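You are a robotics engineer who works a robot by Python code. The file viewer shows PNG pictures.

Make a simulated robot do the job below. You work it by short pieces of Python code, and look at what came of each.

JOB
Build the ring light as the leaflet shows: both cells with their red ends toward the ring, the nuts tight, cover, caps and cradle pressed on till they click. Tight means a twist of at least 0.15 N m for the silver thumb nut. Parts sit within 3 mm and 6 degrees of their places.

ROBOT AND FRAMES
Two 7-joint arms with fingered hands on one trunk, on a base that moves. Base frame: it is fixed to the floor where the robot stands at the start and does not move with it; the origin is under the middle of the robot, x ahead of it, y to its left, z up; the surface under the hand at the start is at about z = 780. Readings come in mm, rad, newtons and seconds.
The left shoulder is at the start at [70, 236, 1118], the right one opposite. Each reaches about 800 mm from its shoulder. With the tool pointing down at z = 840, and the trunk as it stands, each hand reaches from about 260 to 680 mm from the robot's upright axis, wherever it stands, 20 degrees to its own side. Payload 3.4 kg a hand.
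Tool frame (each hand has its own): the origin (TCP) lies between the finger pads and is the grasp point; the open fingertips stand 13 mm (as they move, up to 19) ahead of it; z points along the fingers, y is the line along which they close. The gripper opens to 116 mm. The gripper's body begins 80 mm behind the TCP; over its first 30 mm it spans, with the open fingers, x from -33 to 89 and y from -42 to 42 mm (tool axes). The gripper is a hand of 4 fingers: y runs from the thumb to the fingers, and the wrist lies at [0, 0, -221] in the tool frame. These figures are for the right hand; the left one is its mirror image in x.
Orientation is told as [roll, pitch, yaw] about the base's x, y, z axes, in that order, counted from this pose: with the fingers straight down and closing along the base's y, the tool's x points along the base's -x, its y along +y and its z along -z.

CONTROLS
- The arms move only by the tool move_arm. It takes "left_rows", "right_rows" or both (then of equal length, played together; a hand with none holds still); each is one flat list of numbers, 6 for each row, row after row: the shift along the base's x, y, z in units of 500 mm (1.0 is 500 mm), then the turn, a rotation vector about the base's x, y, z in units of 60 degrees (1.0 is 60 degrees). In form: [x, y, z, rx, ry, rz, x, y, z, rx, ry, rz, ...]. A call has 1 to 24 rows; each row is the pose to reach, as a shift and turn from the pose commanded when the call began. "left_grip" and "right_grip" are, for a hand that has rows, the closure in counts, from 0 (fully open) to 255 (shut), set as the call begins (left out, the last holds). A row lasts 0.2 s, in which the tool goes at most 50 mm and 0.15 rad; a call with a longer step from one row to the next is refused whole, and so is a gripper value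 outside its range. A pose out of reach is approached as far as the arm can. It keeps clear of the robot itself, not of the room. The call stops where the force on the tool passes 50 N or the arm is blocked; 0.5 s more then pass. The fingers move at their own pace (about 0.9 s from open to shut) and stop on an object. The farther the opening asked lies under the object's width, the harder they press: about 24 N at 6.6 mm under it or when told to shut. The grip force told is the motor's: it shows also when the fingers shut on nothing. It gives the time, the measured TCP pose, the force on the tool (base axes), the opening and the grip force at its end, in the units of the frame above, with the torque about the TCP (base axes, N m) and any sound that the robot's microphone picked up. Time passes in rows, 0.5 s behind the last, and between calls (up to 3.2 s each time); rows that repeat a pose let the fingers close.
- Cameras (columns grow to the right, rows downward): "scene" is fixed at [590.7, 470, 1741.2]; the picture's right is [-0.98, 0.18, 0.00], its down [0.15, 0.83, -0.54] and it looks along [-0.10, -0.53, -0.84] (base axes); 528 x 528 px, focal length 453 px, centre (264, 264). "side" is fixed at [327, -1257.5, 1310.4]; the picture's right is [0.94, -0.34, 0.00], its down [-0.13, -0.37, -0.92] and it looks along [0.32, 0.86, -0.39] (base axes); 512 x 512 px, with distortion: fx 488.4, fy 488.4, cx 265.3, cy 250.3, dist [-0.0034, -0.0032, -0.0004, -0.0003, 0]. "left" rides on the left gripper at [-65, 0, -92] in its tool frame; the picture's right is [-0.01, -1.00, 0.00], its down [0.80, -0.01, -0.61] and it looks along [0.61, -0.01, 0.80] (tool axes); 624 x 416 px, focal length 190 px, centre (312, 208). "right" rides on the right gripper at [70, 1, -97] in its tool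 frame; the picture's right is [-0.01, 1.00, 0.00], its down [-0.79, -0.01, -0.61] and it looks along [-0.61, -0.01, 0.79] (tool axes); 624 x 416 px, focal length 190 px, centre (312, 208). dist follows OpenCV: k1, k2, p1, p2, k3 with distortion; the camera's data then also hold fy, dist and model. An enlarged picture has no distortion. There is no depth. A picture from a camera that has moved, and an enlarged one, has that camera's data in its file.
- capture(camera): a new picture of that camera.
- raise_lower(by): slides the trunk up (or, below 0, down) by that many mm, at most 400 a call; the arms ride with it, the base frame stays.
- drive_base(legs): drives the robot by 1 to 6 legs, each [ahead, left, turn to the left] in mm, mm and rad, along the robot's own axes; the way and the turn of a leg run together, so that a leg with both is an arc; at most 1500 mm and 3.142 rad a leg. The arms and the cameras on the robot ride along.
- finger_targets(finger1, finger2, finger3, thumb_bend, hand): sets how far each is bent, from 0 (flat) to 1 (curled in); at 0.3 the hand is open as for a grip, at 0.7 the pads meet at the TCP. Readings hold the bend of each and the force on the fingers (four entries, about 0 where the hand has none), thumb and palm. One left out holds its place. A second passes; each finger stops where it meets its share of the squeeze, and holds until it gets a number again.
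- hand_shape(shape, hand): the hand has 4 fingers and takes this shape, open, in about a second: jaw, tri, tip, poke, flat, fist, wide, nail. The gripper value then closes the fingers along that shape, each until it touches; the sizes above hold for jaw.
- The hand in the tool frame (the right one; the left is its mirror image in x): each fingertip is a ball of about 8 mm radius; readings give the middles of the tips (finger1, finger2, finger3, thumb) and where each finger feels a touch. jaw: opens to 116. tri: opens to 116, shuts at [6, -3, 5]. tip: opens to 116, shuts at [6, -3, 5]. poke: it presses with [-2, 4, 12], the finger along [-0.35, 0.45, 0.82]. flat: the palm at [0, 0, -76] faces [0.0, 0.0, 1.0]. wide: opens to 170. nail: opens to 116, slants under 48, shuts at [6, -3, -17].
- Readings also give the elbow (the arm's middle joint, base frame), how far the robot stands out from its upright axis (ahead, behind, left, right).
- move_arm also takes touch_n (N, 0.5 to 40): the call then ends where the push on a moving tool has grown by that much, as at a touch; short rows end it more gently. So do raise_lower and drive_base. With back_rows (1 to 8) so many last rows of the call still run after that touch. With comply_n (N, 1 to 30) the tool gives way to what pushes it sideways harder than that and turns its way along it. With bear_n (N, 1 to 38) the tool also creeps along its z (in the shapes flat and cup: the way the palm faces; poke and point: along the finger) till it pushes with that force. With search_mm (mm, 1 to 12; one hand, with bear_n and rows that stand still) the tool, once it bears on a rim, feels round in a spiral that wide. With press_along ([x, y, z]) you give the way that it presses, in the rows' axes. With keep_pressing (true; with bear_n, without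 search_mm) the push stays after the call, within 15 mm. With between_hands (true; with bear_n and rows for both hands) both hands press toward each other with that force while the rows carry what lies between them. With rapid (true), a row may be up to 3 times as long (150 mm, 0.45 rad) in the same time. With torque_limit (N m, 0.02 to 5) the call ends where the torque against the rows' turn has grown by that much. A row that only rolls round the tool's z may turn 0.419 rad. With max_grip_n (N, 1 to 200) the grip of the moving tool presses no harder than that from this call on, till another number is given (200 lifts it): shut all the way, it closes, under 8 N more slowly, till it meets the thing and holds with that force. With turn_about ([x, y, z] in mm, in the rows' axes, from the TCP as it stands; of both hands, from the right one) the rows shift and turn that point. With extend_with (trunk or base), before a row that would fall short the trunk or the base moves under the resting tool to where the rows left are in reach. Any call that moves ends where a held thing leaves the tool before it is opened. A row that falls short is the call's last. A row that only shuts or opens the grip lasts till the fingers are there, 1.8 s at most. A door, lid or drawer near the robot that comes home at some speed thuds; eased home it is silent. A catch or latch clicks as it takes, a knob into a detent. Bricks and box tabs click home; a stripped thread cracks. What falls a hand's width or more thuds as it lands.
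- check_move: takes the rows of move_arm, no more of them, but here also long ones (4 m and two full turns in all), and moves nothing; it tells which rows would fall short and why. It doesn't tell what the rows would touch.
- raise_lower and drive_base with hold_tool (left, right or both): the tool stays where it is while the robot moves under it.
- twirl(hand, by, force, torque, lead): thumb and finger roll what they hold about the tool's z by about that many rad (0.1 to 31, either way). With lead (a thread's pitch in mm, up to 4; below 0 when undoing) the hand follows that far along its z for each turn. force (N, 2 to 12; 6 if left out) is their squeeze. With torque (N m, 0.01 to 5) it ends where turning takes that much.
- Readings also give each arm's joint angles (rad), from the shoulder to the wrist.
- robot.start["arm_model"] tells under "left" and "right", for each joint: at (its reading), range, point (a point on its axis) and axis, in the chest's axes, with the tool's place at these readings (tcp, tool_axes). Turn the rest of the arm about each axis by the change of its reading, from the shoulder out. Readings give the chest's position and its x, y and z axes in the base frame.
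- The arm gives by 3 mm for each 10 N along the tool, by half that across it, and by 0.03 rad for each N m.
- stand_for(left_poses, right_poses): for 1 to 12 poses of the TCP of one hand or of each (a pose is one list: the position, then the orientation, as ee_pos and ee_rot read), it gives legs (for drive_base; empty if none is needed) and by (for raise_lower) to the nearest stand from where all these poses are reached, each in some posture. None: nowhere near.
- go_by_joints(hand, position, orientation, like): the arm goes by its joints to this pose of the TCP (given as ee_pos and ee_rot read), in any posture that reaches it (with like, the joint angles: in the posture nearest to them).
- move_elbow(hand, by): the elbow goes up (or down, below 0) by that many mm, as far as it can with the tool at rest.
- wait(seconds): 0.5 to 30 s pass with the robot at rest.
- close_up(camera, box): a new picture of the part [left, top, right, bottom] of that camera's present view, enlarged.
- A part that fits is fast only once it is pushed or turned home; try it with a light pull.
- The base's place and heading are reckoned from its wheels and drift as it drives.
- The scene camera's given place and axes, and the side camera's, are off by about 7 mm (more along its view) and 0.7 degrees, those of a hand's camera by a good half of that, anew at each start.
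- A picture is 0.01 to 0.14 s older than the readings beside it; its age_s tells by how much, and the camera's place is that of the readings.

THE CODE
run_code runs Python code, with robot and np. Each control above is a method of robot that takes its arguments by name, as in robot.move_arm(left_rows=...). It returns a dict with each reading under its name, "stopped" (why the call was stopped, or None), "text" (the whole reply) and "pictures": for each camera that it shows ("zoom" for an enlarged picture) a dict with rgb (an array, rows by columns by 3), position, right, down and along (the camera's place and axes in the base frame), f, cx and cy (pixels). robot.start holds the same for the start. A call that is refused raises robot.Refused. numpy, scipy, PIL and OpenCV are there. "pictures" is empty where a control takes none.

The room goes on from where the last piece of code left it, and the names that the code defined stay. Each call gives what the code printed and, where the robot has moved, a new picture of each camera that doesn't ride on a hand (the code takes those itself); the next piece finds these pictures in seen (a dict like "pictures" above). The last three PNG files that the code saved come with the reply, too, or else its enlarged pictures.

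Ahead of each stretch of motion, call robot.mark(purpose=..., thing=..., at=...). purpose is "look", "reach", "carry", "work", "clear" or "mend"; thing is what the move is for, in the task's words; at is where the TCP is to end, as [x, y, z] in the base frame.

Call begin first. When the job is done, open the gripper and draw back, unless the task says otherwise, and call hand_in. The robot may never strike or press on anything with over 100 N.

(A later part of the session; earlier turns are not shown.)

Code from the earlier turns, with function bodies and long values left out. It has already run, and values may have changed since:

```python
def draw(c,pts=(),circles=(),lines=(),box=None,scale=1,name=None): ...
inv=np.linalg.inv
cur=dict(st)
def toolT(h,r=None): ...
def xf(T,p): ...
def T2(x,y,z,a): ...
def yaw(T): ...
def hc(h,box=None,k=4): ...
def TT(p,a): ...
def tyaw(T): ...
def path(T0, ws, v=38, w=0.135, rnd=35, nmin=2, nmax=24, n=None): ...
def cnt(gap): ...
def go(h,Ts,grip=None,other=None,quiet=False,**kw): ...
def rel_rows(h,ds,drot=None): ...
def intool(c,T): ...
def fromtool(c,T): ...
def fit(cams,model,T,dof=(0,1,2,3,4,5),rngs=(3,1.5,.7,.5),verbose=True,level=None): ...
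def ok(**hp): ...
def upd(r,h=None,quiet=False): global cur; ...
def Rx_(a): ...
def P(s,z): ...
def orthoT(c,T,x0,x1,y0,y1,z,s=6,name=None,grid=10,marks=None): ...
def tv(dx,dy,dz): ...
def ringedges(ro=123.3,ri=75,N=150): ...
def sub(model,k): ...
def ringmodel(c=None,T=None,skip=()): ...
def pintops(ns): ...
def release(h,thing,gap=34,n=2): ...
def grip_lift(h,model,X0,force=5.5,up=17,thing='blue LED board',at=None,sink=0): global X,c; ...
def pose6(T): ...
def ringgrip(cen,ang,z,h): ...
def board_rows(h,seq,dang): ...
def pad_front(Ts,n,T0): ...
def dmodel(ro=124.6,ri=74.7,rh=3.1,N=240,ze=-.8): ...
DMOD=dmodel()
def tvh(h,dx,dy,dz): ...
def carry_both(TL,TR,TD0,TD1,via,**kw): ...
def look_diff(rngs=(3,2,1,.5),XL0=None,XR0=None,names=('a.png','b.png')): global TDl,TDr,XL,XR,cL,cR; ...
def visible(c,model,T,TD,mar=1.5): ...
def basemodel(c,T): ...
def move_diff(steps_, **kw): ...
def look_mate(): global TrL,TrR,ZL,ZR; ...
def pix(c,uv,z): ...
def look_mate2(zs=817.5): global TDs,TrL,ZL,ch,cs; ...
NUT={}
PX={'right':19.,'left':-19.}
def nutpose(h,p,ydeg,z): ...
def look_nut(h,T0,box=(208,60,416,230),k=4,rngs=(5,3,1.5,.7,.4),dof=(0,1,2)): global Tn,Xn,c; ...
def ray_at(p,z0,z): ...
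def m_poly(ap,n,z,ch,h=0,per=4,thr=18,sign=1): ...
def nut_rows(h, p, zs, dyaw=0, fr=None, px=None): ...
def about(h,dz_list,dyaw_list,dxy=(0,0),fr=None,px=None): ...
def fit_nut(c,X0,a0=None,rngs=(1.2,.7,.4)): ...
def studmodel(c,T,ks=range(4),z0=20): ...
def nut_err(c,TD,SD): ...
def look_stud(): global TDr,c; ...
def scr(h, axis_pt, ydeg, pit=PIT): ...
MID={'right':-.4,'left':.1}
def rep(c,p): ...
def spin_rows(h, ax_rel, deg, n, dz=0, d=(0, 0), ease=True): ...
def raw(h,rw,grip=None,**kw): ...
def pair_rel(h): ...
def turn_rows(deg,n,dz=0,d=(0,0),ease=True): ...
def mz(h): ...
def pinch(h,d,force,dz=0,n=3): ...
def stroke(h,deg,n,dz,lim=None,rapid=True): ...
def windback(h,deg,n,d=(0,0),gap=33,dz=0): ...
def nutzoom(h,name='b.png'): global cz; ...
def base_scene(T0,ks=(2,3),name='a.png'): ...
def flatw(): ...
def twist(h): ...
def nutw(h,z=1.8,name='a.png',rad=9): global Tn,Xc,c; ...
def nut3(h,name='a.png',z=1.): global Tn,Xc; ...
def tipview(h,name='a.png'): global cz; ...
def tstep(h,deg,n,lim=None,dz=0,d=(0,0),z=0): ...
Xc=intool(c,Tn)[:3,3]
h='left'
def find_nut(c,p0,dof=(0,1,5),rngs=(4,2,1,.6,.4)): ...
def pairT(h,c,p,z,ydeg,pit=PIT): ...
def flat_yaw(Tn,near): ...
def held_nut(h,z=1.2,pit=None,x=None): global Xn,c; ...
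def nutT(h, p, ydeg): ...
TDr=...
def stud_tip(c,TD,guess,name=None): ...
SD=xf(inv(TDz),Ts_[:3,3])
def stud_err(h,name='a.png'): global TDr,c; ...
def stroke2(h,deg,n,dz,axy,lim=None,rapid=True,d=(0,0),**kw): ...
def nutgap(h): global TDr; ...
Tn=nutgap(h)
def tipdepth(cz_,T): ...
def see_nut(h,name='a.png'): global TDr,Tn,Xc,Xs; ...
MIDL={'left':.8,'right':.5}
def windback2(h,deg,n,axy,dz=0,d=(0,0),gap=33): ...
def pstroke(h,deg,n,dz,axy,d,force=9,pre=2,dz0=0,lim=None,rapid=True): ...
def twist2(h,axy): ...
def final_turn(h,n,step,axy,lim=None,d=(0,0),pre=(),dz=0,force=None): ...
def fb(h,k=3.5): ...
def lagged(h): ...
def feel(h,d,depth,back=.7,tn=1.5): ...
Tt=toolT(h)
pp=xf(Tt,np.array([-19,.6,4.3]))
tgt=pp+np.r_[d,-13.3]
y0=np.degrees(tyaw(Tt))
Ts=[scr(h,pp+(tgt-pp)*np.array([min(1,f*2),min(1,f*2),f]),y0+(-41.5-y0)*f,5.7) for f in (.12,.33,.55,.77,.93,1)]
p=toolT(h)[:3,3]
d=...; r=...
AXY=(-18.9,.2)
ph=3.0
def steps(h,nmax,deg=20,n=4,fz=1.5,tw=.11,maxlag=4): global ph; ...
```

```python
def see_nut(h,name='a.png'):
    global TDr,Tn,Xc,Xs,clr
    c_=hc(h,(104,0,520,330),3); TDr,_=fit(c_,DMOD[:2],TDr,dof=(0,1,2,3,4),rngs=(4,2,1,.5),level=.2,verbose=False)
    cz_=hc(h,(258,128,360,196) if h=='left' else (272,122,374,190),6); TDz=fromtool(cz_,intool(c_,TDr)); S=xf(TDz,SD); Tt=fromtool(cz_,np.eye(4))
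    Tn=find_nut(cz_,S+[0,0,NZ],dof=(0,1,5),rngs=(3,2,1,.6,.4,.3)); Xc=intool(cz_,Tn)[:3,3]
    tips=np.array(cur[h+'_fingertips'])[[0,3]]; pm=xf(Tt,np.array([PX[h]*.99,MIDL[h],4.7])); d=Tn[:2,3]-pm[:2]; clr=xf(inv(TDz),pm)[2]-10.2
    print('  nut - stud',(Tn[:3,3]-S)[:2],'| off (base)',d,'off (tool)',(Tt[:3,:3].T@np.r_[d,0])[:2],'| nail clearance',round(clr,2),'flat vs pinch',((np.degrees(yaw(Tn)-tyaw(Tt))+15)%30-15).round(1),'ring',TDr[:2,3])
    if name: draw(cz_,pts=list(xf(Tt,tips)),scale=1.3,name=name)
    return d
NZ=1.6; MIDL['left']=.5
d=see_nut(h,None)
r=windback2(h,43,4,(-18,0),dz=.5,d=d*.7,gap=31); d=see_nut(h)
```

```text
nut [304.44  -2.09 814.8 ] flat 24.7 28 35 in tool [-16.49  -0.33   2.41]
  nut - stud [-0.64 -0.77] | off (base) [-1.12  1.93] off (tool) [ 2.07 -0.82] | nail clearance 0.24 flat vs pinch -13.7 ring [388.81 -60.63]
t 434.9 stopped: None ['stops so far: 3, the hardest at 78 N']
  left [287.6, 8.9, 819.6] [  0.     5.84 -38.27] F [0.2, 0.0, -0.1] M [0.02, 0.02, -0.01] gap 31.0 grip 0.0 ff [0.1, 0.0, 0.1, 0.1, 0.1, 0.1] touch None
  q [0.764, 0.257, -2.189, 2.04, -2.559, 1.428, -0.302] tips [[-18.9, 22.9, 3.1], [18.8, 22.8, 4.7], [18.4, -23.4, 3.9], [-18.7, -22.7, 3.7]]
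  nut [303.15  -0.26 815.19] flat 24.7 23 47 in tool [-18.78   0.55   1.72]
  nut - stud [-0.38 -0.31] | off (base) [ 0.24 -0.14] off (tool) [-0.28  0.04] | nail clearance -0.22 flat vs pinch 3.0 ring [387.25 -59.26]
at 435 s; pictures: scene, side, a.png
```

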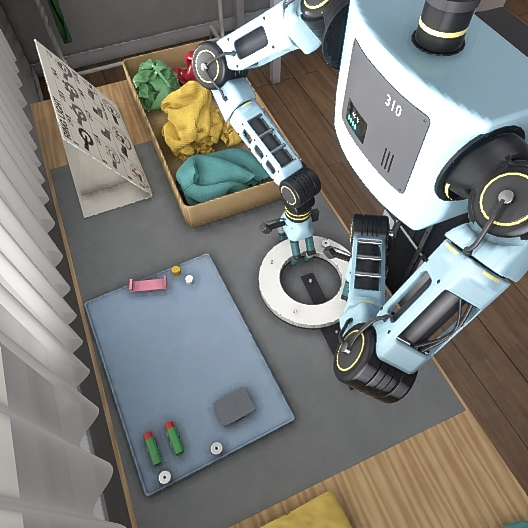

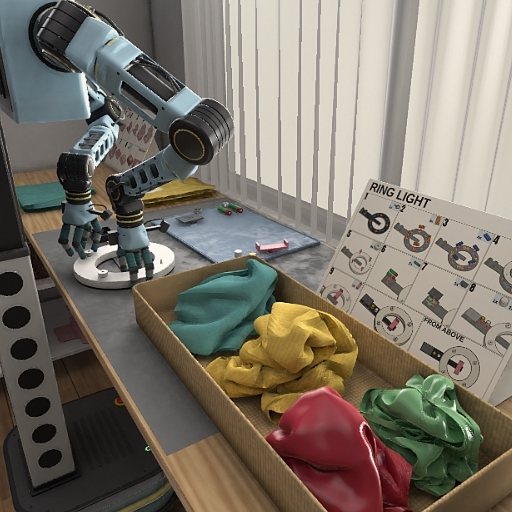

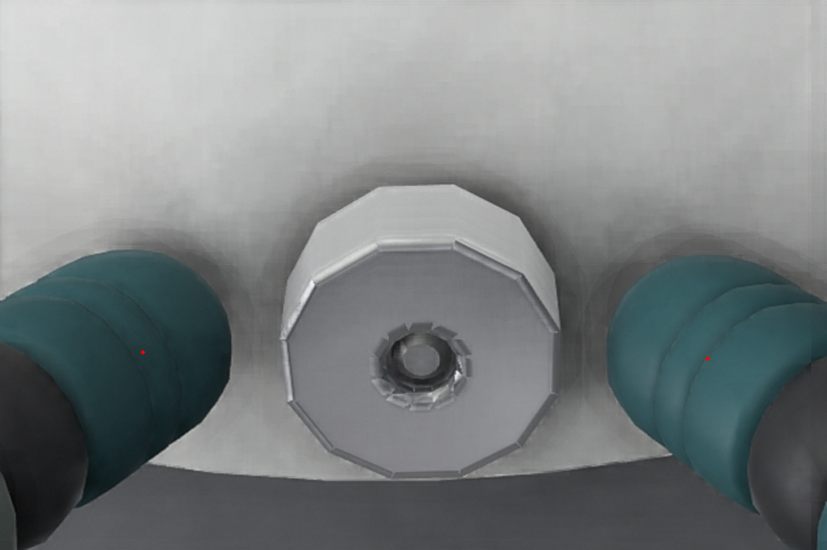

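```python
r=raw(h,[0,0,1.3/500,0,0,0]); d=see_nut(h,None)
r=raw(h,[d[0]*.5/500,d[1]*.5/500,0,0,0,0]*4,grip=cnt(9),max_grip_n=16); d=see_nut(h,'b.png'); print(r['left_bend'])
```

```text
t 435.4 stopped: None ['stops so far: 3, the hardest at 78 N']
  left [287.6, 9.5, 821.4] [  0.11   5.79 -38.39] F [-0.5, 0.3, 0.8] M [0.03, 0.02, -0.01] gap 31.0 grip 0.1 ff [0.0, 0.1, 0.0, 0.0, 0.1, 0.0] touch None
  q [0.766, 0.257, -2.189, 2.046, -2.56, 1.431, -0.302] tips [[-18.9, 22.9, 3.1], [18.8, 22.8, 4.7], [18.4, -23.4, 3.9], [-18.7, -22.7, 3.7]]
  nut [304.71   0.95 814.99] flat 24.6 23 45 in tool [-18.94   1.29   3.41]
  nut - stud [0.13 0.37] | off (base) [0.7  0.45] off (tool) [-0.26  0.79] | nail clearance 1.48 flat vs pinch 3.2 ring [388.3  -58.72]
t 436.9 stopped: None ['stops so far: 3, the hardest at 78 N']
  left [286.6, 8.8, 820.9] [  0.06   5.84 -38.5 ] F [-1.8, 0.2, -0.1] M [0.02, 0.02, -0.02] gap 18.0 grip 16.3 ff [14.3, 0.0, 0.0, 0.0, 14.9, 0.0] touch [[-19.0, 12.6, 3.9], None, None, [-20.0, -10.7, 3.2]]
  q [0.766, 0.255, -2.189, 2.044, -2.559, 1.431, -0.304] tips [[-19.5, 17.4, 3.9], [19.2, 4.4, 1.2], [19.1, -5.2, 1.2], [-19.2, -16.1, 3.1]]
  nut [302.61  -0.71 815.41] flat 24.0 20 41 in tool [-19.31   1.06   2.82]
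  nut - stud [-0.19 -0.03] | off (base) [ 0.89 -0.  ] off (tool) [-0.69  0.56] | nail clearance 0.93 flat vs pinch 2.8 ring [386.52 -59.98]
[0.64, 0.72, 0.72, 0.63]
at 437 s; pictures: scene, side, b.png
```

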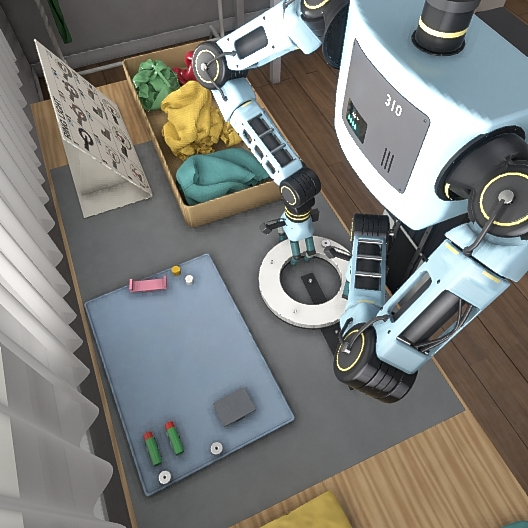

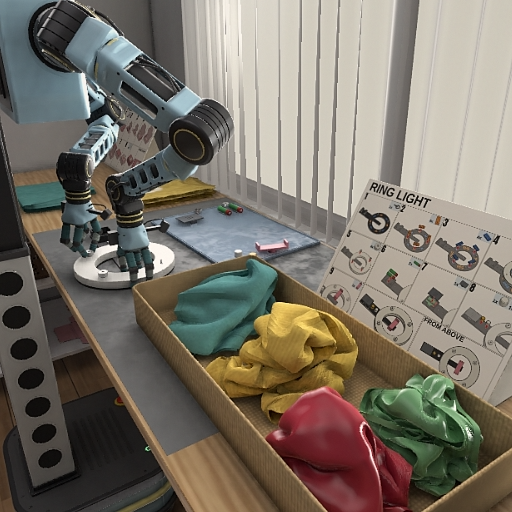

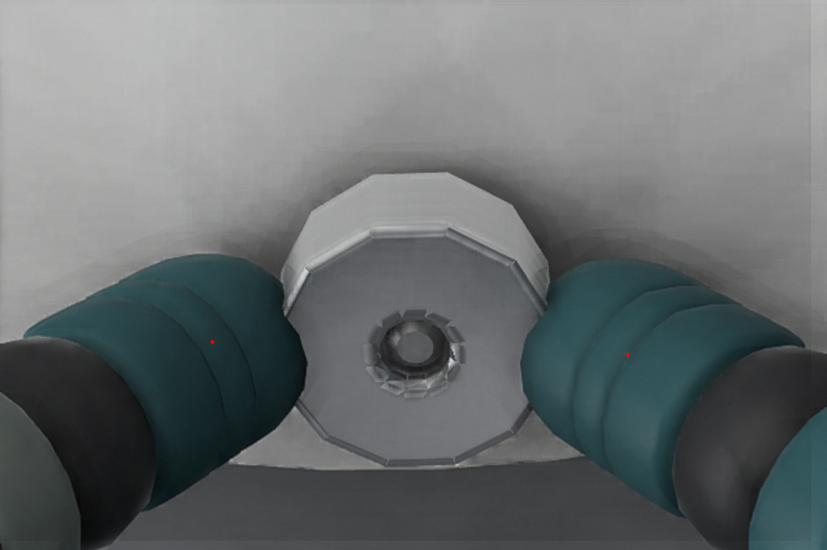

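```python
AXY=(-19.2,.7); ph=2.8
def steps(h,nmax,deg=20,n=4,fz=2.5,tw=.11,maxlag=5):
    global ph
    for i in range(nmax):
        F=np.array(cur[h+'_contact_force']); dd=np.clip(F[:2]/6,-.5,.5); dz=float(np.clip((F[2]-fz)/4,-.7,.7))-.04
        r=final_turn(h,n,deg/n,AXY,d=dd,dz=dz); ph2=lagged(h); lag=(ph2-ph+15)%30-15; ph=ph2; print('LAG',round(lag,1))
        tips=np.array(r[h+'_fingertips']); ff=r[h+'_finger forces']
        if r['stopped'] or abs(lag)>maxlag or twist2(h,AXY)>tw or abs(r[h+'_contact_force'][2])>6.5 or min(ff[0],ff[4])<5 or abs(abs(Xc[0])-19)>2 or tips[0,1]-tips[3,1]<30: break
steps(h,5)
```

```text
t 438.2 stopped: None ['stops so far: 3, the hardest at 78 N']
  left [292.3, 14.8, 820.9] [  0.     5.73 -58.04] F [0.1, 0.5, 0.2] M [0.04, -0.04, 0.12] gap 17.0 grip 16.1 ff [15.2, 0.0, 0.1, 0.1, 14.8, 0.0] touch [[-18.9, 12.3, 3.5], None, None, [-18.8, -11.4, 3.9]]
  q [0.85, 0.187, -2.265, 2.044, -2.52, 1.407, -0.555] tips [[-19.5, 17.4, 3.9], [19.2, 4.4, 1.2], [19.1, -5.2, 1.2], [-18.7, -16.3, 4.0]]
  TWIST 0.113 turned 19.5 yaw -58.0 Ftool [ 0.39  0.35 -0.16]
  nut [303.5   -1.42 814.54] flat 13.7 21 45 in tool [-19.18   1.22   2.93]
  nut - stud [-0.41 -0.27] | off (base) [ 0.9  -0.09] off (tool) [-0.55  0.71] | nail clearance 1.03 flat vs pinch 11.9 ring [387.62 -60.46]
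LAG 8.9
at 438 s; pictures: scene, side, a.png
```

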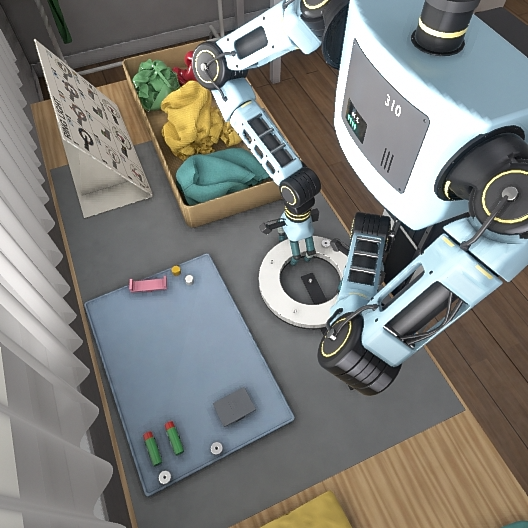

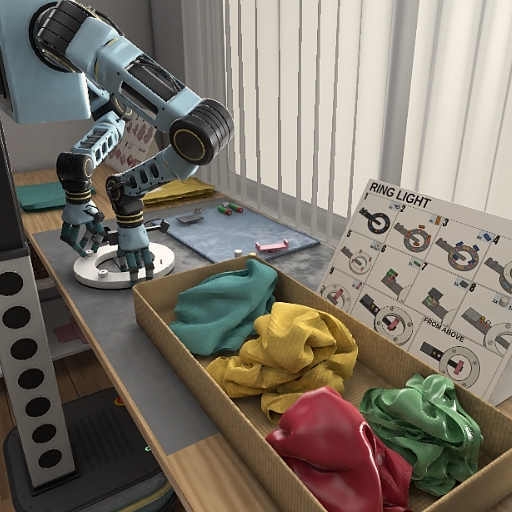

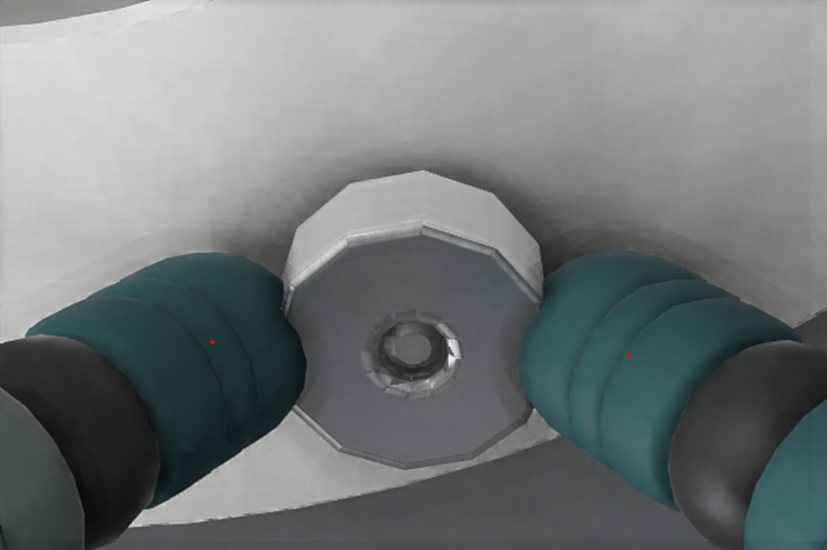

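```python
ax=toolT(h)[:3,:3]@[AXY[0],AXY[1],4.3]
def tight_step(h,deg,n=3,dz=0,cap=None):
    global ph
    F=np.array(cur[h+'_contact_force']); dd=np.clip(F[:2]/6,-.5,.5); ax=toolT(h)[:3,:3]@[AXY[0],AXY[1],4.3]; y0=tyaw(toolT(h))
    rw=[[dd[0]/500,dd[1]/500,dz/500,0,0,-deg*(i+1)/n/60] for i in range(n)]
    r=raw(h,[float(v) for v in np.ravel(rw)],turn_about=[float(v) for v in ax],**({} if cap is None else dict(max_grip_n=cap)))
    ph2=lagged(h); lag=(ph2-ph+15)%30-15; ph=ph2
    print('  TWIST',twist2(h,AXY),'turned',round(np.degrees(y0-tyaw(toolT(h)))%360,1),'LAG',round(lag,1),'yaw',round(np.degrees(tyaw(toolT(h))),1),'Ftool',toolT(h)[:3,:3].T@np.array(r[h+'_contact_force'])); return r
r=tight_step(h,10,dz=-.6,cap=19)
```

```text
t 439.1 stopped: None ['stops so far: 3, the hardest at 78 N']
  left [293.9, 15.1, 820.9] [  0.23   5.79 -68.07] F [1.5, 0.5, 2.7] M [-0.07, -0.08, 0.13] gap 16.6 grip 19.0 ff [18.7, 0.0, 0.1, 0.0, 17.5, 0.0] touch [[-19.4, 11.5, 4.3], None, None, [-18.5, -9.7, 3.8]]
  q [0.892, 0.15, -2.306, 2.044, -2.506, 1.389, -0.681] tips [[-19.5, 17.4, 3.9], [19.2, 4.4, 1.2], [19.1, -5.2, 1.2], [-18.9, -14.7, 3.0]]
  nut [305.2   -2.14 814.94] flat 5.3 22 31 in tool [-19.25   1.4    2.75]
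  nut - stud [-0.27 -0.3 ] | off (base) [ 1.06 -0.26] off (tool) [-0.63  0.89] | nail clearance 0.85 flat vs pinch 13.5 ring [389.21 -61.14]
  TWIST 0.101 turned 10.0 LAG 1.6 yaw -68.1 Ftool [ 0.18  1.59 -2.69]
at 439 s; pictures: scene, side, a.png
```

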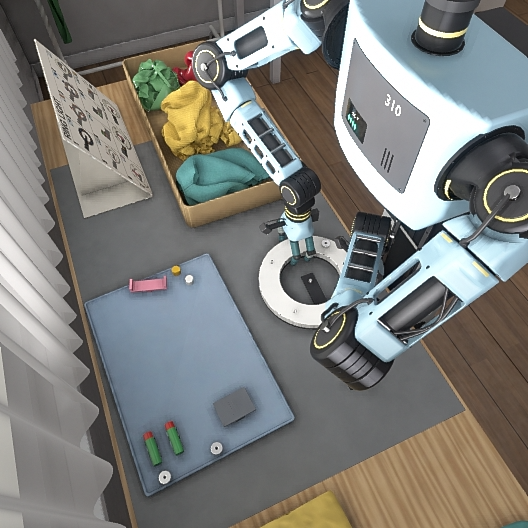

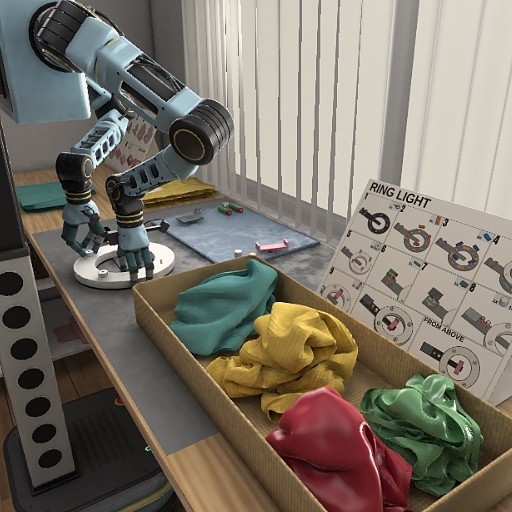

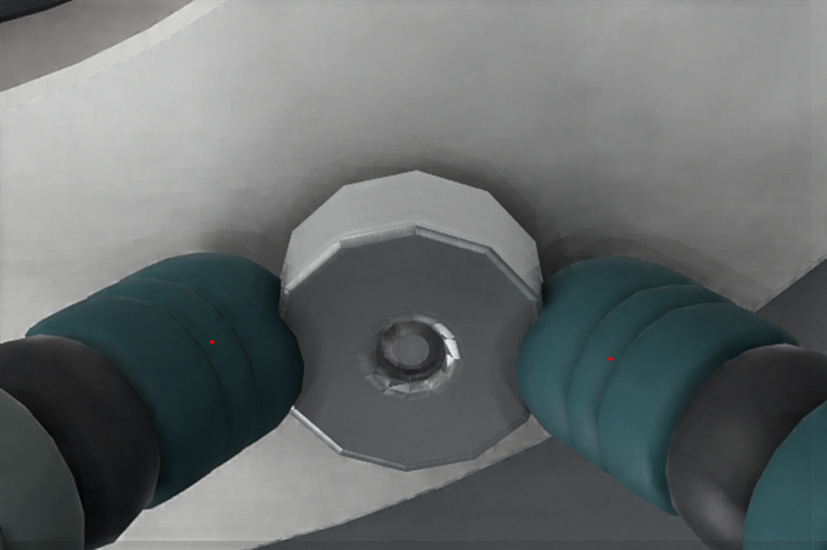

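```python
def tighten(h,nmax,deg=14,goal=.18):
    for i in range(nmax):
        F=cur[h+'_contact_force']; r=tight_step(h,deg,dz=float(np.clip((F[2]-2.5)/4,-.5,.5))-.03); tips=np.array(r[h+'_fingertips']); ff=r[h+'_finger forces']
        if r['stopped'] or twist2(h,AXY)>goal-.03 or abs(r[h+'_contact_force'][2])>7 or min(ff[0],ff[4])<12 or abs(abs(Xc[0])-19)>2 or tips[0,1]-tips[3,1]<29.5: break
tighten(h,4)
```

```text
t 440.2 stopped: None ['stops so far: 3, the hardest at 78 N']
  left [298.6, 17.5, 821.1] [  0.11   5.73 -81.99] F [-0.7, 0.1, 0.4] M [0.01, -0.01, 0.12] gap 16.6 grip 18.7 ff [18.2, 0.0, 0.0, 0.0, 18.8, 0.1] touch [[-19.9, 11.4, 3.7], None, None, [-19.3, -11.0, 3.4]]
  q [0.951, 0.094, -2.354, 2.046, -2.482, 1.361, -0.86] tips [[-19.5, 17.4, 3.9], [19.2, 4.4, 1.2], [19.1, -5.2, 1.2], [-19.6, -14.7, 3.5]]
  nut [303.77  -0.67 814.32] flat 24.6 35 39 in tool [-18.73   1.24   3.61]
  nut - stud [-0.21 -0.2 ] | off (base) [0.73 0.07] off (tool) [-0.03  0.74] | nail clearance 1.66 flat vs pinch -13.2 ring [387.75 -59.72]
  TWIST 0.133 turned 13.9 LAG 3.3 yaw -82.0 Ftool [ 0.24 -0.68 -0.38]
t 441.2 stopped: None ['stops so far: 3, the hardest at 78 N']
  left [304.9, 19.1, 820.1] [ -0.06   5.79 -96.31] F [-3.0, 4.2, 1.1] M [0.01, -0.02, 0.09] gap 16.6 grip 18.8 ff [18.1, 0.1, 0.0, 0.0, 19.1, 0.0] touch [[-19.6, 11.0, 3.8], None, None, [-18.4, -10.6, 2.4]]
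  q [1.011, 0.037, -2.402, 2.046, -2.457, 1.326, -1.045] tips [[-18.9, 16.5, 4.0], [19.2, 4.4, 1.2], [19.1, -5.2, 1.2], [-19.0, -16.2, 3.4]]
  nut [303.66  -2.2  813.05] flat 19.4 37 44 in tool [-20.87   0.79   3.18]
  nut - stud [-0.34  0.  ] | off (base) [ 0.04 -2.22] off (tool) [-2.19  0.29] | nail clearance 1.44 flat vs pinch -4.1 ring [387.77 -61.4 ]
  TWIST 0.152 turned 14.3 LAG 9.1 yaw -96.3 Ftool [ 3.94 -3.44 -0.7 ]
at 441 s; pictures: scene, side, a.png
```

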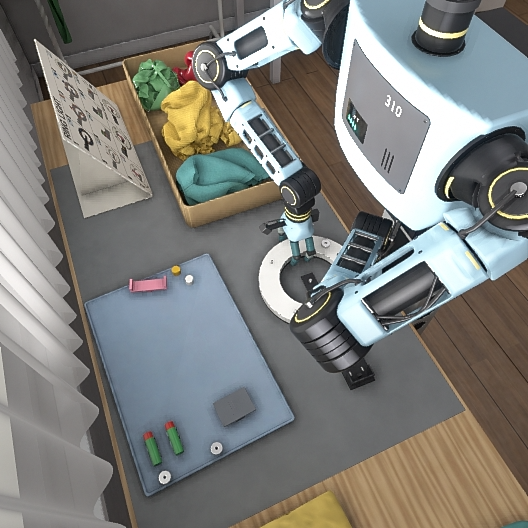

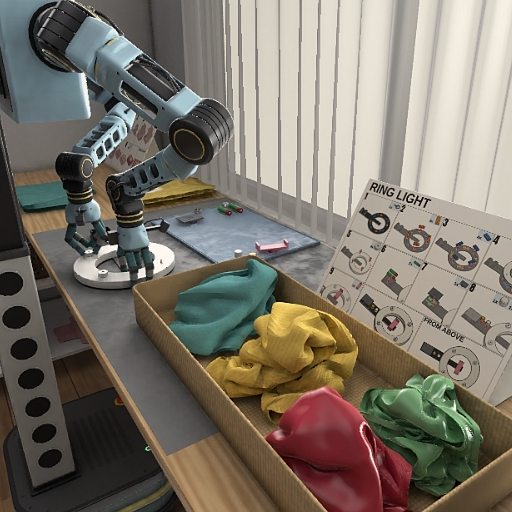

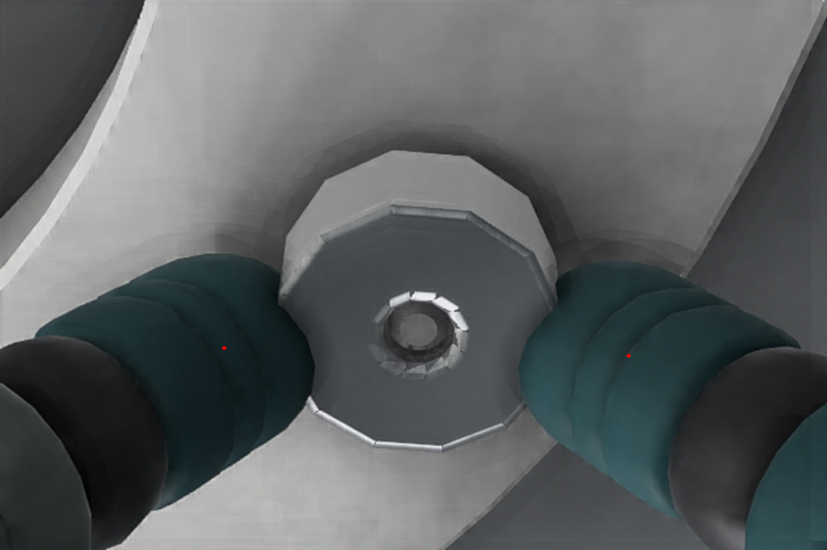

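```python
d=see_nut(h,None); ax=toolT(h)[:3,:3]@[-20.5,.6,4.3]; rw=np.vstack([np.zeros((1,6)),np.array(turn_rows(48.5,5,0,d*.45)).reshape(-1,6)]); rw[:,2]=.3/500
r=raw(h,[float(v) for v in rw.ravel()],grip=cnt(31),turn_about=[float(v) for v in ax],rapid=True)
r=raw('right',[0.]*12,grip=cnt(40),max_grip_n=16); d=see_nut(h)
```

```text
nut [303.66  -2.19 813.04] flat 19.4 36 43 in tool [-20.86   0.79   3.2 ]
  nut - stud [-0.35  0.  ] | off (base) [ 0.04 -2.21] off (tool) [-2.18  0.29] | nail clearance 1.45 flat vs pinch -4.1 ring [387.78 -61.39]
t 444.4 stopped: None ['stops so far: 3, the hardest at 78 N']
  left [288.3, 12.3, 819.1] [  0.06   5.9  -47.84] F [0.2, -0.6, 0.7] M [0.0, 0.0, -0.03] gap 30.8 grip 0.1 ff [0.1, 0.0, 0.0, 0.0, 0.0, 0.0] touch None
  q [0.815, 0.209, -2.236, 2.039, -2.529, 1.412, -0.412] tips [[-19.5, 24.3, 5.5], [18.1, 23.1, 4.5], [18.9, -24.3, 5.2], [-18.5, -24.5, 4.7]]
t 446.1 stopped: None ['stops so far: 3, the hardest at 78 N']
  right [403.6, -157.0, 800.2] [   0.06   -0.06 -170.34] F [1.8, 0.6, 7.1] M [-0.05, 0.04, -0.06] gap 42.1 grip 11.1 ff [0.0, 0.0, 0.1, 0.0, 0.1, 0.1] touch None
  q [0.881, 0.707, -2.203, 2.135, -2.712, 1.15, 0.363] tips [[19.6, 28.3, 3.8], [-18.9, 27.9, 4.5], [-19.1, -29.6, 4.4], [18.6, -28.9, 3.3]]
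  nut [303.89  -1.79 815.6 ] flat 20.1 24 45 in tool [-19.36   2.58   1.91]
  nut - stud [-0.31 -0.2 ] | off (base) [2.1  0.77] off (tool) [-0.82  2.08] | nail clearance 0.03 flat vs pinch 8.3 ring [387.91 -60.9 ]
at 446 s; pictures: scene, side, a.png
```

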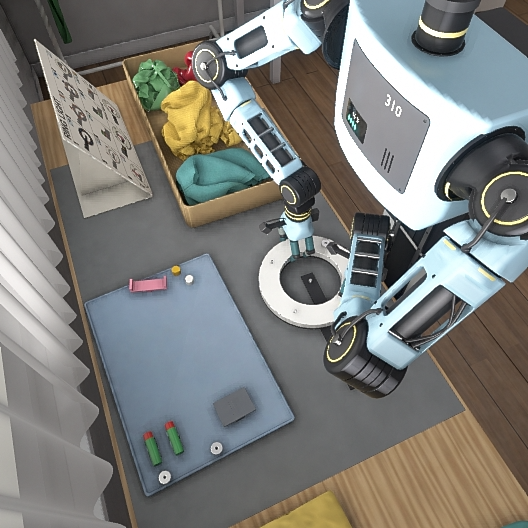

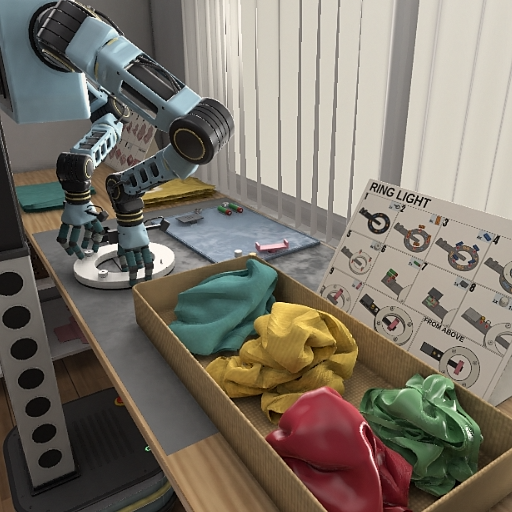

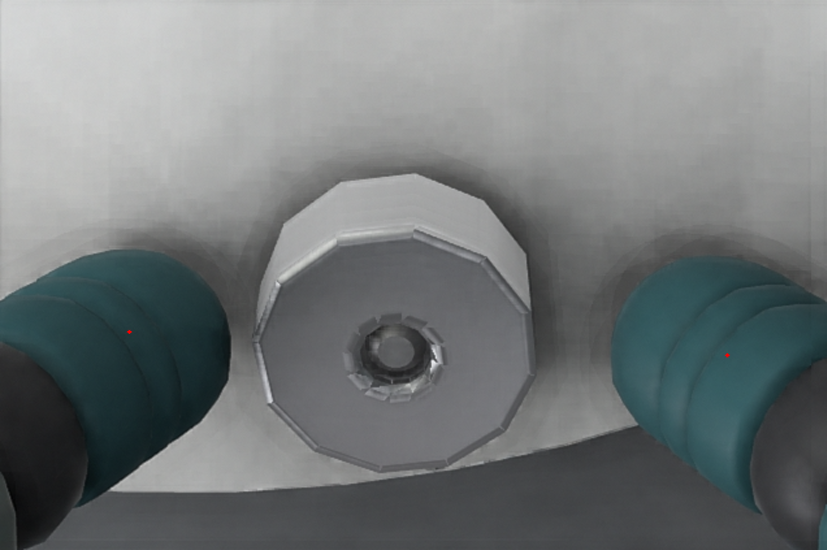

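```python
print(cur['left_contact_force'],cur['left_finger forces'])
r=robot.move_arm(right_rows=[0.]*12,right_grip=cnt(62),left_rows=[0,0,1./500,0,0,0, d[0]*.8/500,d[1]*.8/500,1./500,0,0,0]); upd(r); d=see_nut(h)
```

```text
[-0.1, -0.1, 0.1] [0.1, 0.1, 0.0, 0.0, 0.0, 0.0]
t 447.8 stopped: None ['stops so far: 3, the hardest at 78 N']
  left [292.1, 11.2, 820.9] [ -0.06   5.84 -48.01] F [0.1, 0.5, -0.1] M [0.01, 0.0, 0.01] gap 30.8 grip 0.0 ff [0.1, 0.0, 0.1, 0.1, 0.0, 0.1] touch None
  right [405.0, -156.7, 801.3] [   0.17   -0.17 -170.23] F [-0.1, -0.3, -1.0] M [-0.01, 0.02, 0.01] gap 61.0 grip 0.0 ff [0.0, 0.1, 0.1, 0.0, 0.0, 0.1] touch None
  nut [303.66   0.11 814.78] flat 20.1 22 44 in tool [-17.78   0.4    3.03]
  nut - stud [-0.33 -0.17] | off (base) [-0.64  0.57] off (tool) [ 0.85 -0.1 ] | nail clearance 0.98 flat vs pinch 8.2 ring [387.7  -59.03]
at 448 s; pictures: scene, side, a.png
```

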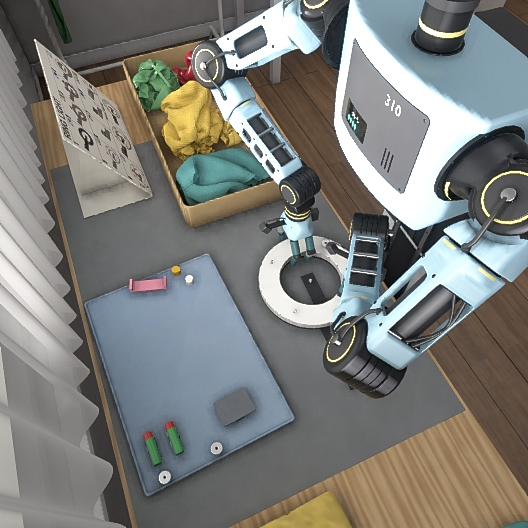

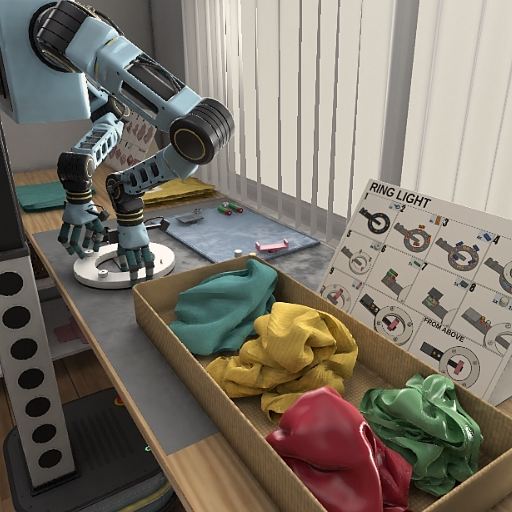

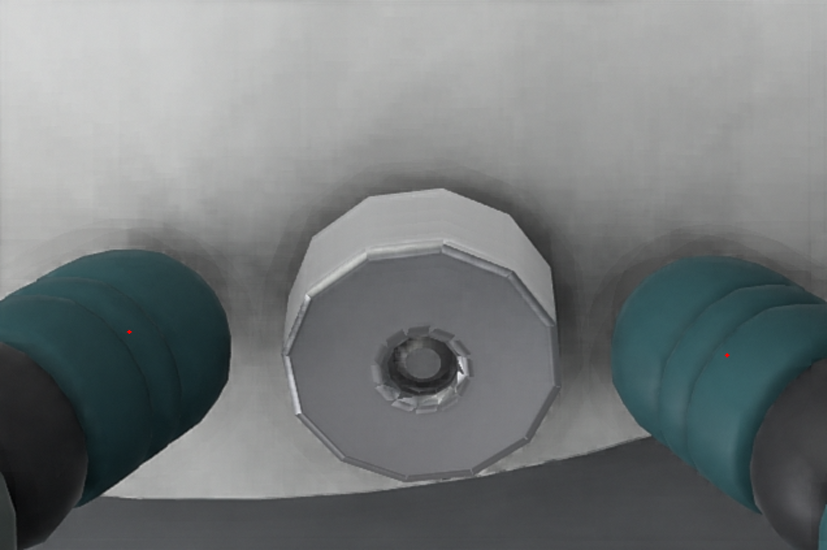

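```python
r=raw(h,[d[0]*.7/500,d[1]*.7/500,0,0,0,0]*3,grip=cnt(9),max_grip_n=16); d=see_nut(h,'b.png'); ph=((np.degrees(yaw(Tn)-tyaw(toolT(h)))+15)%30-15)
tips=np.array(r[h+'_fingertips']); AXY=(-18.9,float(tips[[0,3],1].mean()))
if tips[0,1]-tips[3,1]>30.5 and abs(Xc[0]+18.9)<1.2: r=tight_step(h,16,n=4,dz=-.8,cap=23)
```

```text
t 449.6 stopped: None ['stops so far: 3, the hardest at 78 N']
  left [291.1, 11.7, 821.3] [ -0.06   5.96 -48.01] F [-0.5, -0.8, 0.2] M [0.04, 0.03, -0.04] gap 17.6 grip 15.5 ff [14.0, 0.0, 0.0, 0.0, 14.8, 0.0] touch [[-19.3, 11.2, 3.4], None, None, [-18.3, -12.0, 4.0]]
  q [0.822, 0.213, -2.234, 2.04, -2.524, 1.41, -0.419] tips [[-18.9, 16.1, 4.3], [19.1, 4.9, 0.5], [19.4, -6.5, 0.8], [-18.9, -17.0, 4.3]]
  nut [304.04  -1.91 814.88] flat 20.0 21 42 in tool [-18.79   0.23   2.55]
  nut - stud [-0.36 -0.26] | off (base) [-0.07 -0.33] off (tool) [-0.2  -0.27] | nail clearance 0.61 flat vs pinch 8.2 ring [388.11 -60.95]
t 450.9 stopped: None ['stops so far: 3, the hardest at 78 N']
  left [294.6, 13.9, 821.0] [  0.11   5.61 -63.54] F [0.1, 0.5, -0.2] M [0.01, 0.04, 0.21] gap 17.2 grip 22.8 ff [22.3, 0.1, 0.1, 0.0, 22.5, 0.0] touch [[-18.7, 10.9, 4.5], None, None, [-18.7, -11.3, 3.7]]
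  q [0.888, 0.155, -2.295, 2.04, -2.501, 1.384, -0.618] tips [[-18.9, 16.1, 4.3], [19.1, 3.1, -0.1], [19.4, -6.5, 0.8], [-17.6, -15.7, 3.9]]
  nut [303.62  -1.08 815.56] flat 18.7 19 37 in tool [-18.01   0.51   2.35]
  nut - stud [-0.26 -0.11] | off (base) [-0.24  0.51] off (tool) [0.56 0.01] | nail clearance 0.33 flat vs pinch -7.4 ring [387.61 -60.27]
  TWIST 0.204 turned 15.5 LAG 14.3 yaw -63.5 Ftool [0.38 0.31 0.24]
at 451 s; pictures: scene, side, b.png, a.png
```

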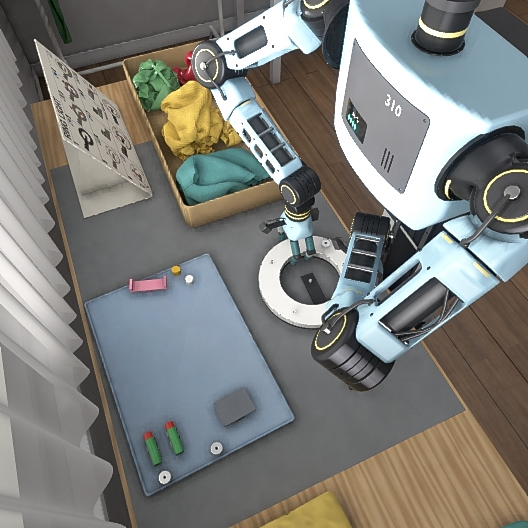

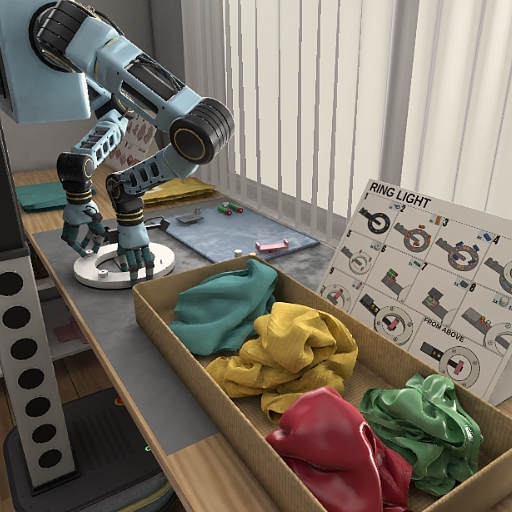

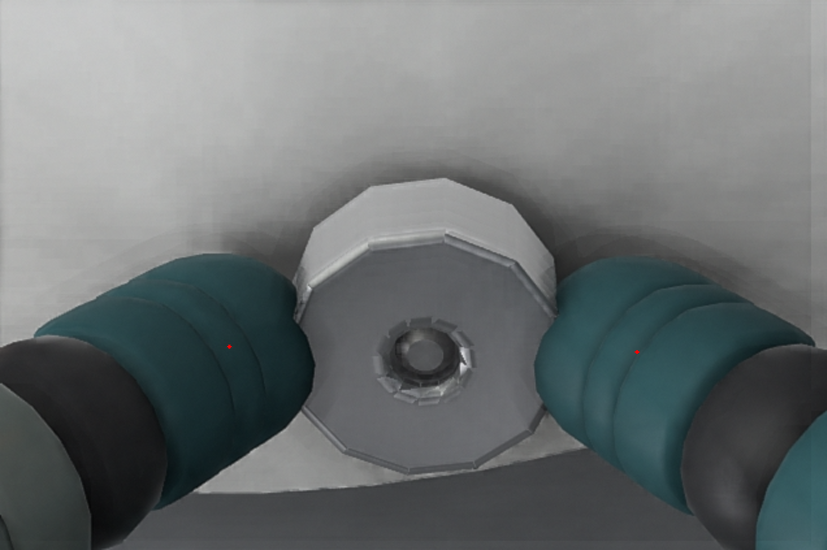

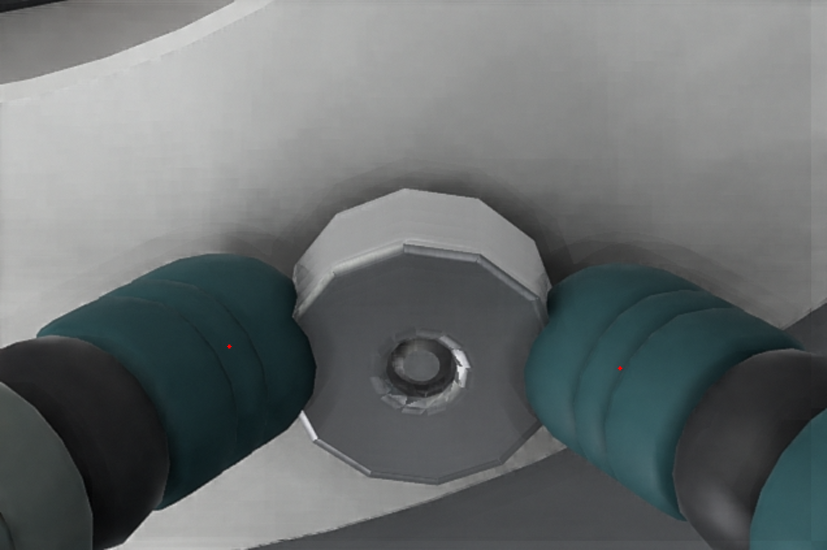

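```python
N3=NUT['N3'][:3,3]; TgL=scr('left',[N3[0],N3[1],822],-73,pit=6.5); pL=toolT('left')[:3,3]
TsL=rel_rows('left',[[0,0,1.5]]); TsL+=path(TsL[-1],{'T':TgL,'via':[pL+[0,0,42],TgL[:3,3]+[-25,-20,25]],'rwin':(.2,.9)},v=44,rnd=22)
pR=toolT('right')[:3,3]; TgR=TT([670,-170,1020],np.radians(190))
TsR=path(toolT('right'),{'T':TgR,'via':[pR+[0,0,70]]},n=len(TsL),rnd=30)
print(len(TsL),ok(left=TsL,right=TsR)); print([T[:3,3].round().tolist() for T in TsR[:5]],[T[:3,3].round().tolist() for T in TsL[:5]])
robot.mark(purpose='reach',thing='silver thumb nut',at=[float(N3[0]),float(N3[1]),804.])
r=go('left',TsL,grip=cnt(31),other=('right',TsR,None))
c=hc(h,(208,60,416,230),4); Tn=find_nut(c,N3); Tn3=find_nut(c,Tn[:3,3],dof=(0,1,2,5),rngs=(1,.6,.4))
Tf=T2(Tn[0,3],Tn[1,3],0,np.radians(-73))
orthoT(c,Tf,-60,50,-55,55,790.8,s=7,name='a.png',marks=[(0,0),(0,23),(0,-23),(-38,23),(-38,-23),(-38,0)]);
```

```text
15 ok
[[405.0, -156.0, 811.0], [405.0, -156.0, 830.0], [407.0, -156.0, 858.0], [423.0, -157.0, 881.0], [448.0, -159.0, 895.0]] [[295.0, 14.0, 822.0], [295.0, 14.0, 836.0], [302.0, 20.0, 860.0], [334.0, 46.0, 862.0], [367.0, 72.0, 861.0]]
t 454.5 stopped: None ['stops so far: 3, the hardest at 78 N']
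  left [651.9, 301.3, 828.5] [ -0.11   6.47 -73.28] F [-0.2, 0.3, -0.6] M [-0.01, 0.01, 0.01] gap 31.0 grip 0.1 ff [0.0, 0.0, 0.1, 0.1, 0.0, 0.0] touch None
  right [668.9, -171.8, 1015.6] [  -0.29    0.23 -170.28] F [0.1, -0.1, 0.4] M [0.0, 0.01, 0.01] gap 61.4 grip 0.1 ff [0.0, 0.1, 0.1, 0.0, 0.1, 0.0] touch None
  err [ 1.67 -0.94 -0.08] [ 0.06 -0.1   0.27] q [1.288, 0.565, -2.084, 1.203, -1.672, 0.948, -2.295] chest z 1327.9
  tips [[-18.1, 23.4, 3.9], [19.1, 23.2, 5.3], [18.9, -22.9, 5.4], [-19.2, -24.6, 5.1]]
  nut [662.87 282.   800.  ] flat 6.0 51 52 in tool [-24.73   3.41  23.3 ]
  nut [662.88 281.97 800.06] flat 6.1 51 53 in tool [-24.75   3.41  23.23]
at 455 s; pictures: scene, side, a.png
```

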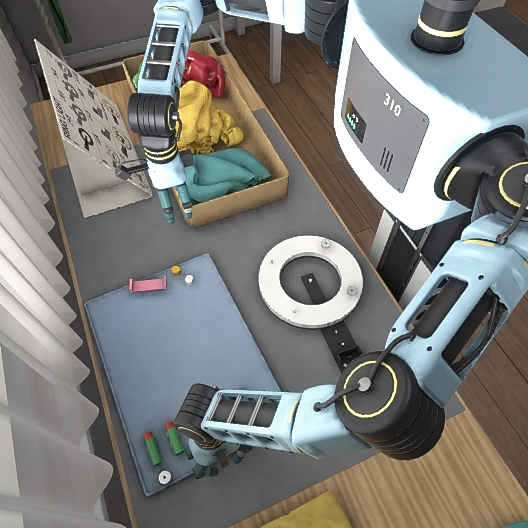

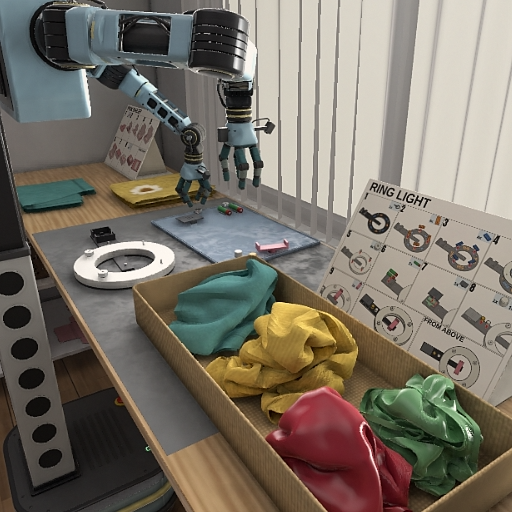

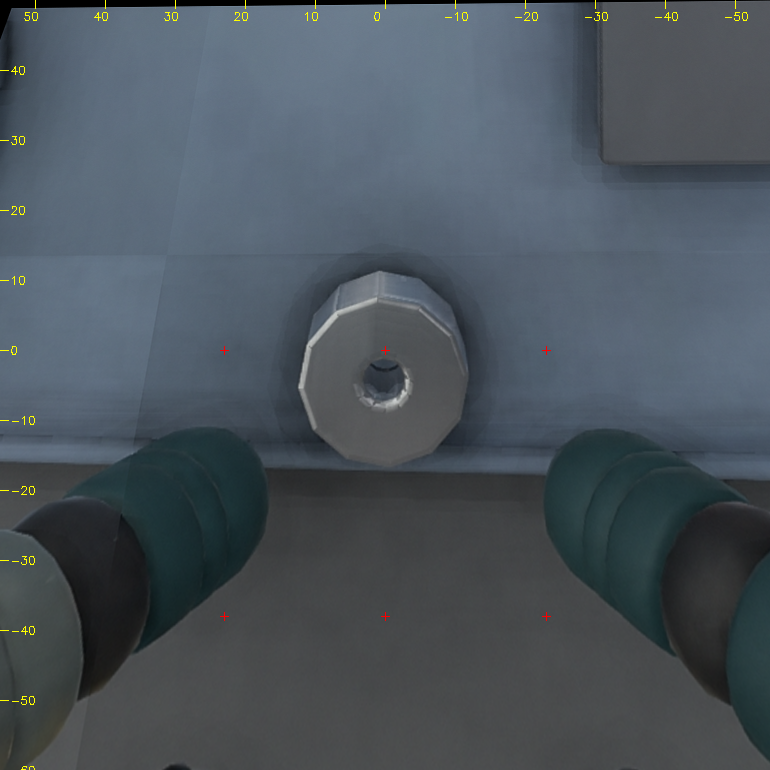

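```python
Tg=pairT(h,c,Tn[:3,3],801.5,-81,6.5); T0=toolT(h); T1=pairT(h,c,Tn[:3,3],812,-78,6.5)
r=go(h,[T1,Tg])
def see_tray_nut(h,p,name='a.png'):
    global c,Tn,Xc,clr
    c=hc(h,(208,90,416,230),4); Tn=find_nut(c,[p[0],p[1],800]); T3=find_nut(c,Tn[:3,3],dof=(0,1,2,5),rngs=(1,.6,.4)); Xc=intool(c,Tn)[:3,3]
    Tt=fromtool(c,np.eye(4)); pm=xf(Tt,np.array([PX[h]*.99,MIDL[h],4.7])); d=Tn[:2,3]-pm[:2]; clr=pm[2]-10.-787.4
    print('  off',d,'clearance',round(clr,2),'by size',round(clr-(T3[2,3]-800),2)); tipview(h,name); return d
d=see_tray_nut(h,Tn[:3,3])
```

```text
t 455.5 stopped: None ['stops so far: 3, the hardest at 78 N']
  left [658.1, 299.1, 810.0] [ -0.11   6.3  -80.9 ] F [-0.2, -0.1, -0.4] M [0.01, -0.05, 0.01] gap 31.0 grip 0.0 ff [0.0, 0.0, 0.1, 0.0, 0.0, 0.0] touch None
  err [0.3  0.22 0.52] [ 0.21 -0.08 -0.11] q [1.241, 0.511, -2.08, 1.11, -1.67, 0.911, -2.447] chest z 1327.9
  tips [[-18.1, 23.4, 3.9], [19.1, 23.2, 5.3], [18.9, -22.9, 5.4], [-19.2, -24.6, 5.1]]
  nut [662.49 281.9  800.  ] flat 6.1 53 54 in tool [-18.27  -1.24   6.59]
  nut [662.52 281.77 800.21] flat 6.1 53 54 in tool [-18.38  -1.24   6.37]
  off [-1.83  0.47] clearance 4.42 by size 4.21
at 455 s; pictures: scene, side, a.png
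```

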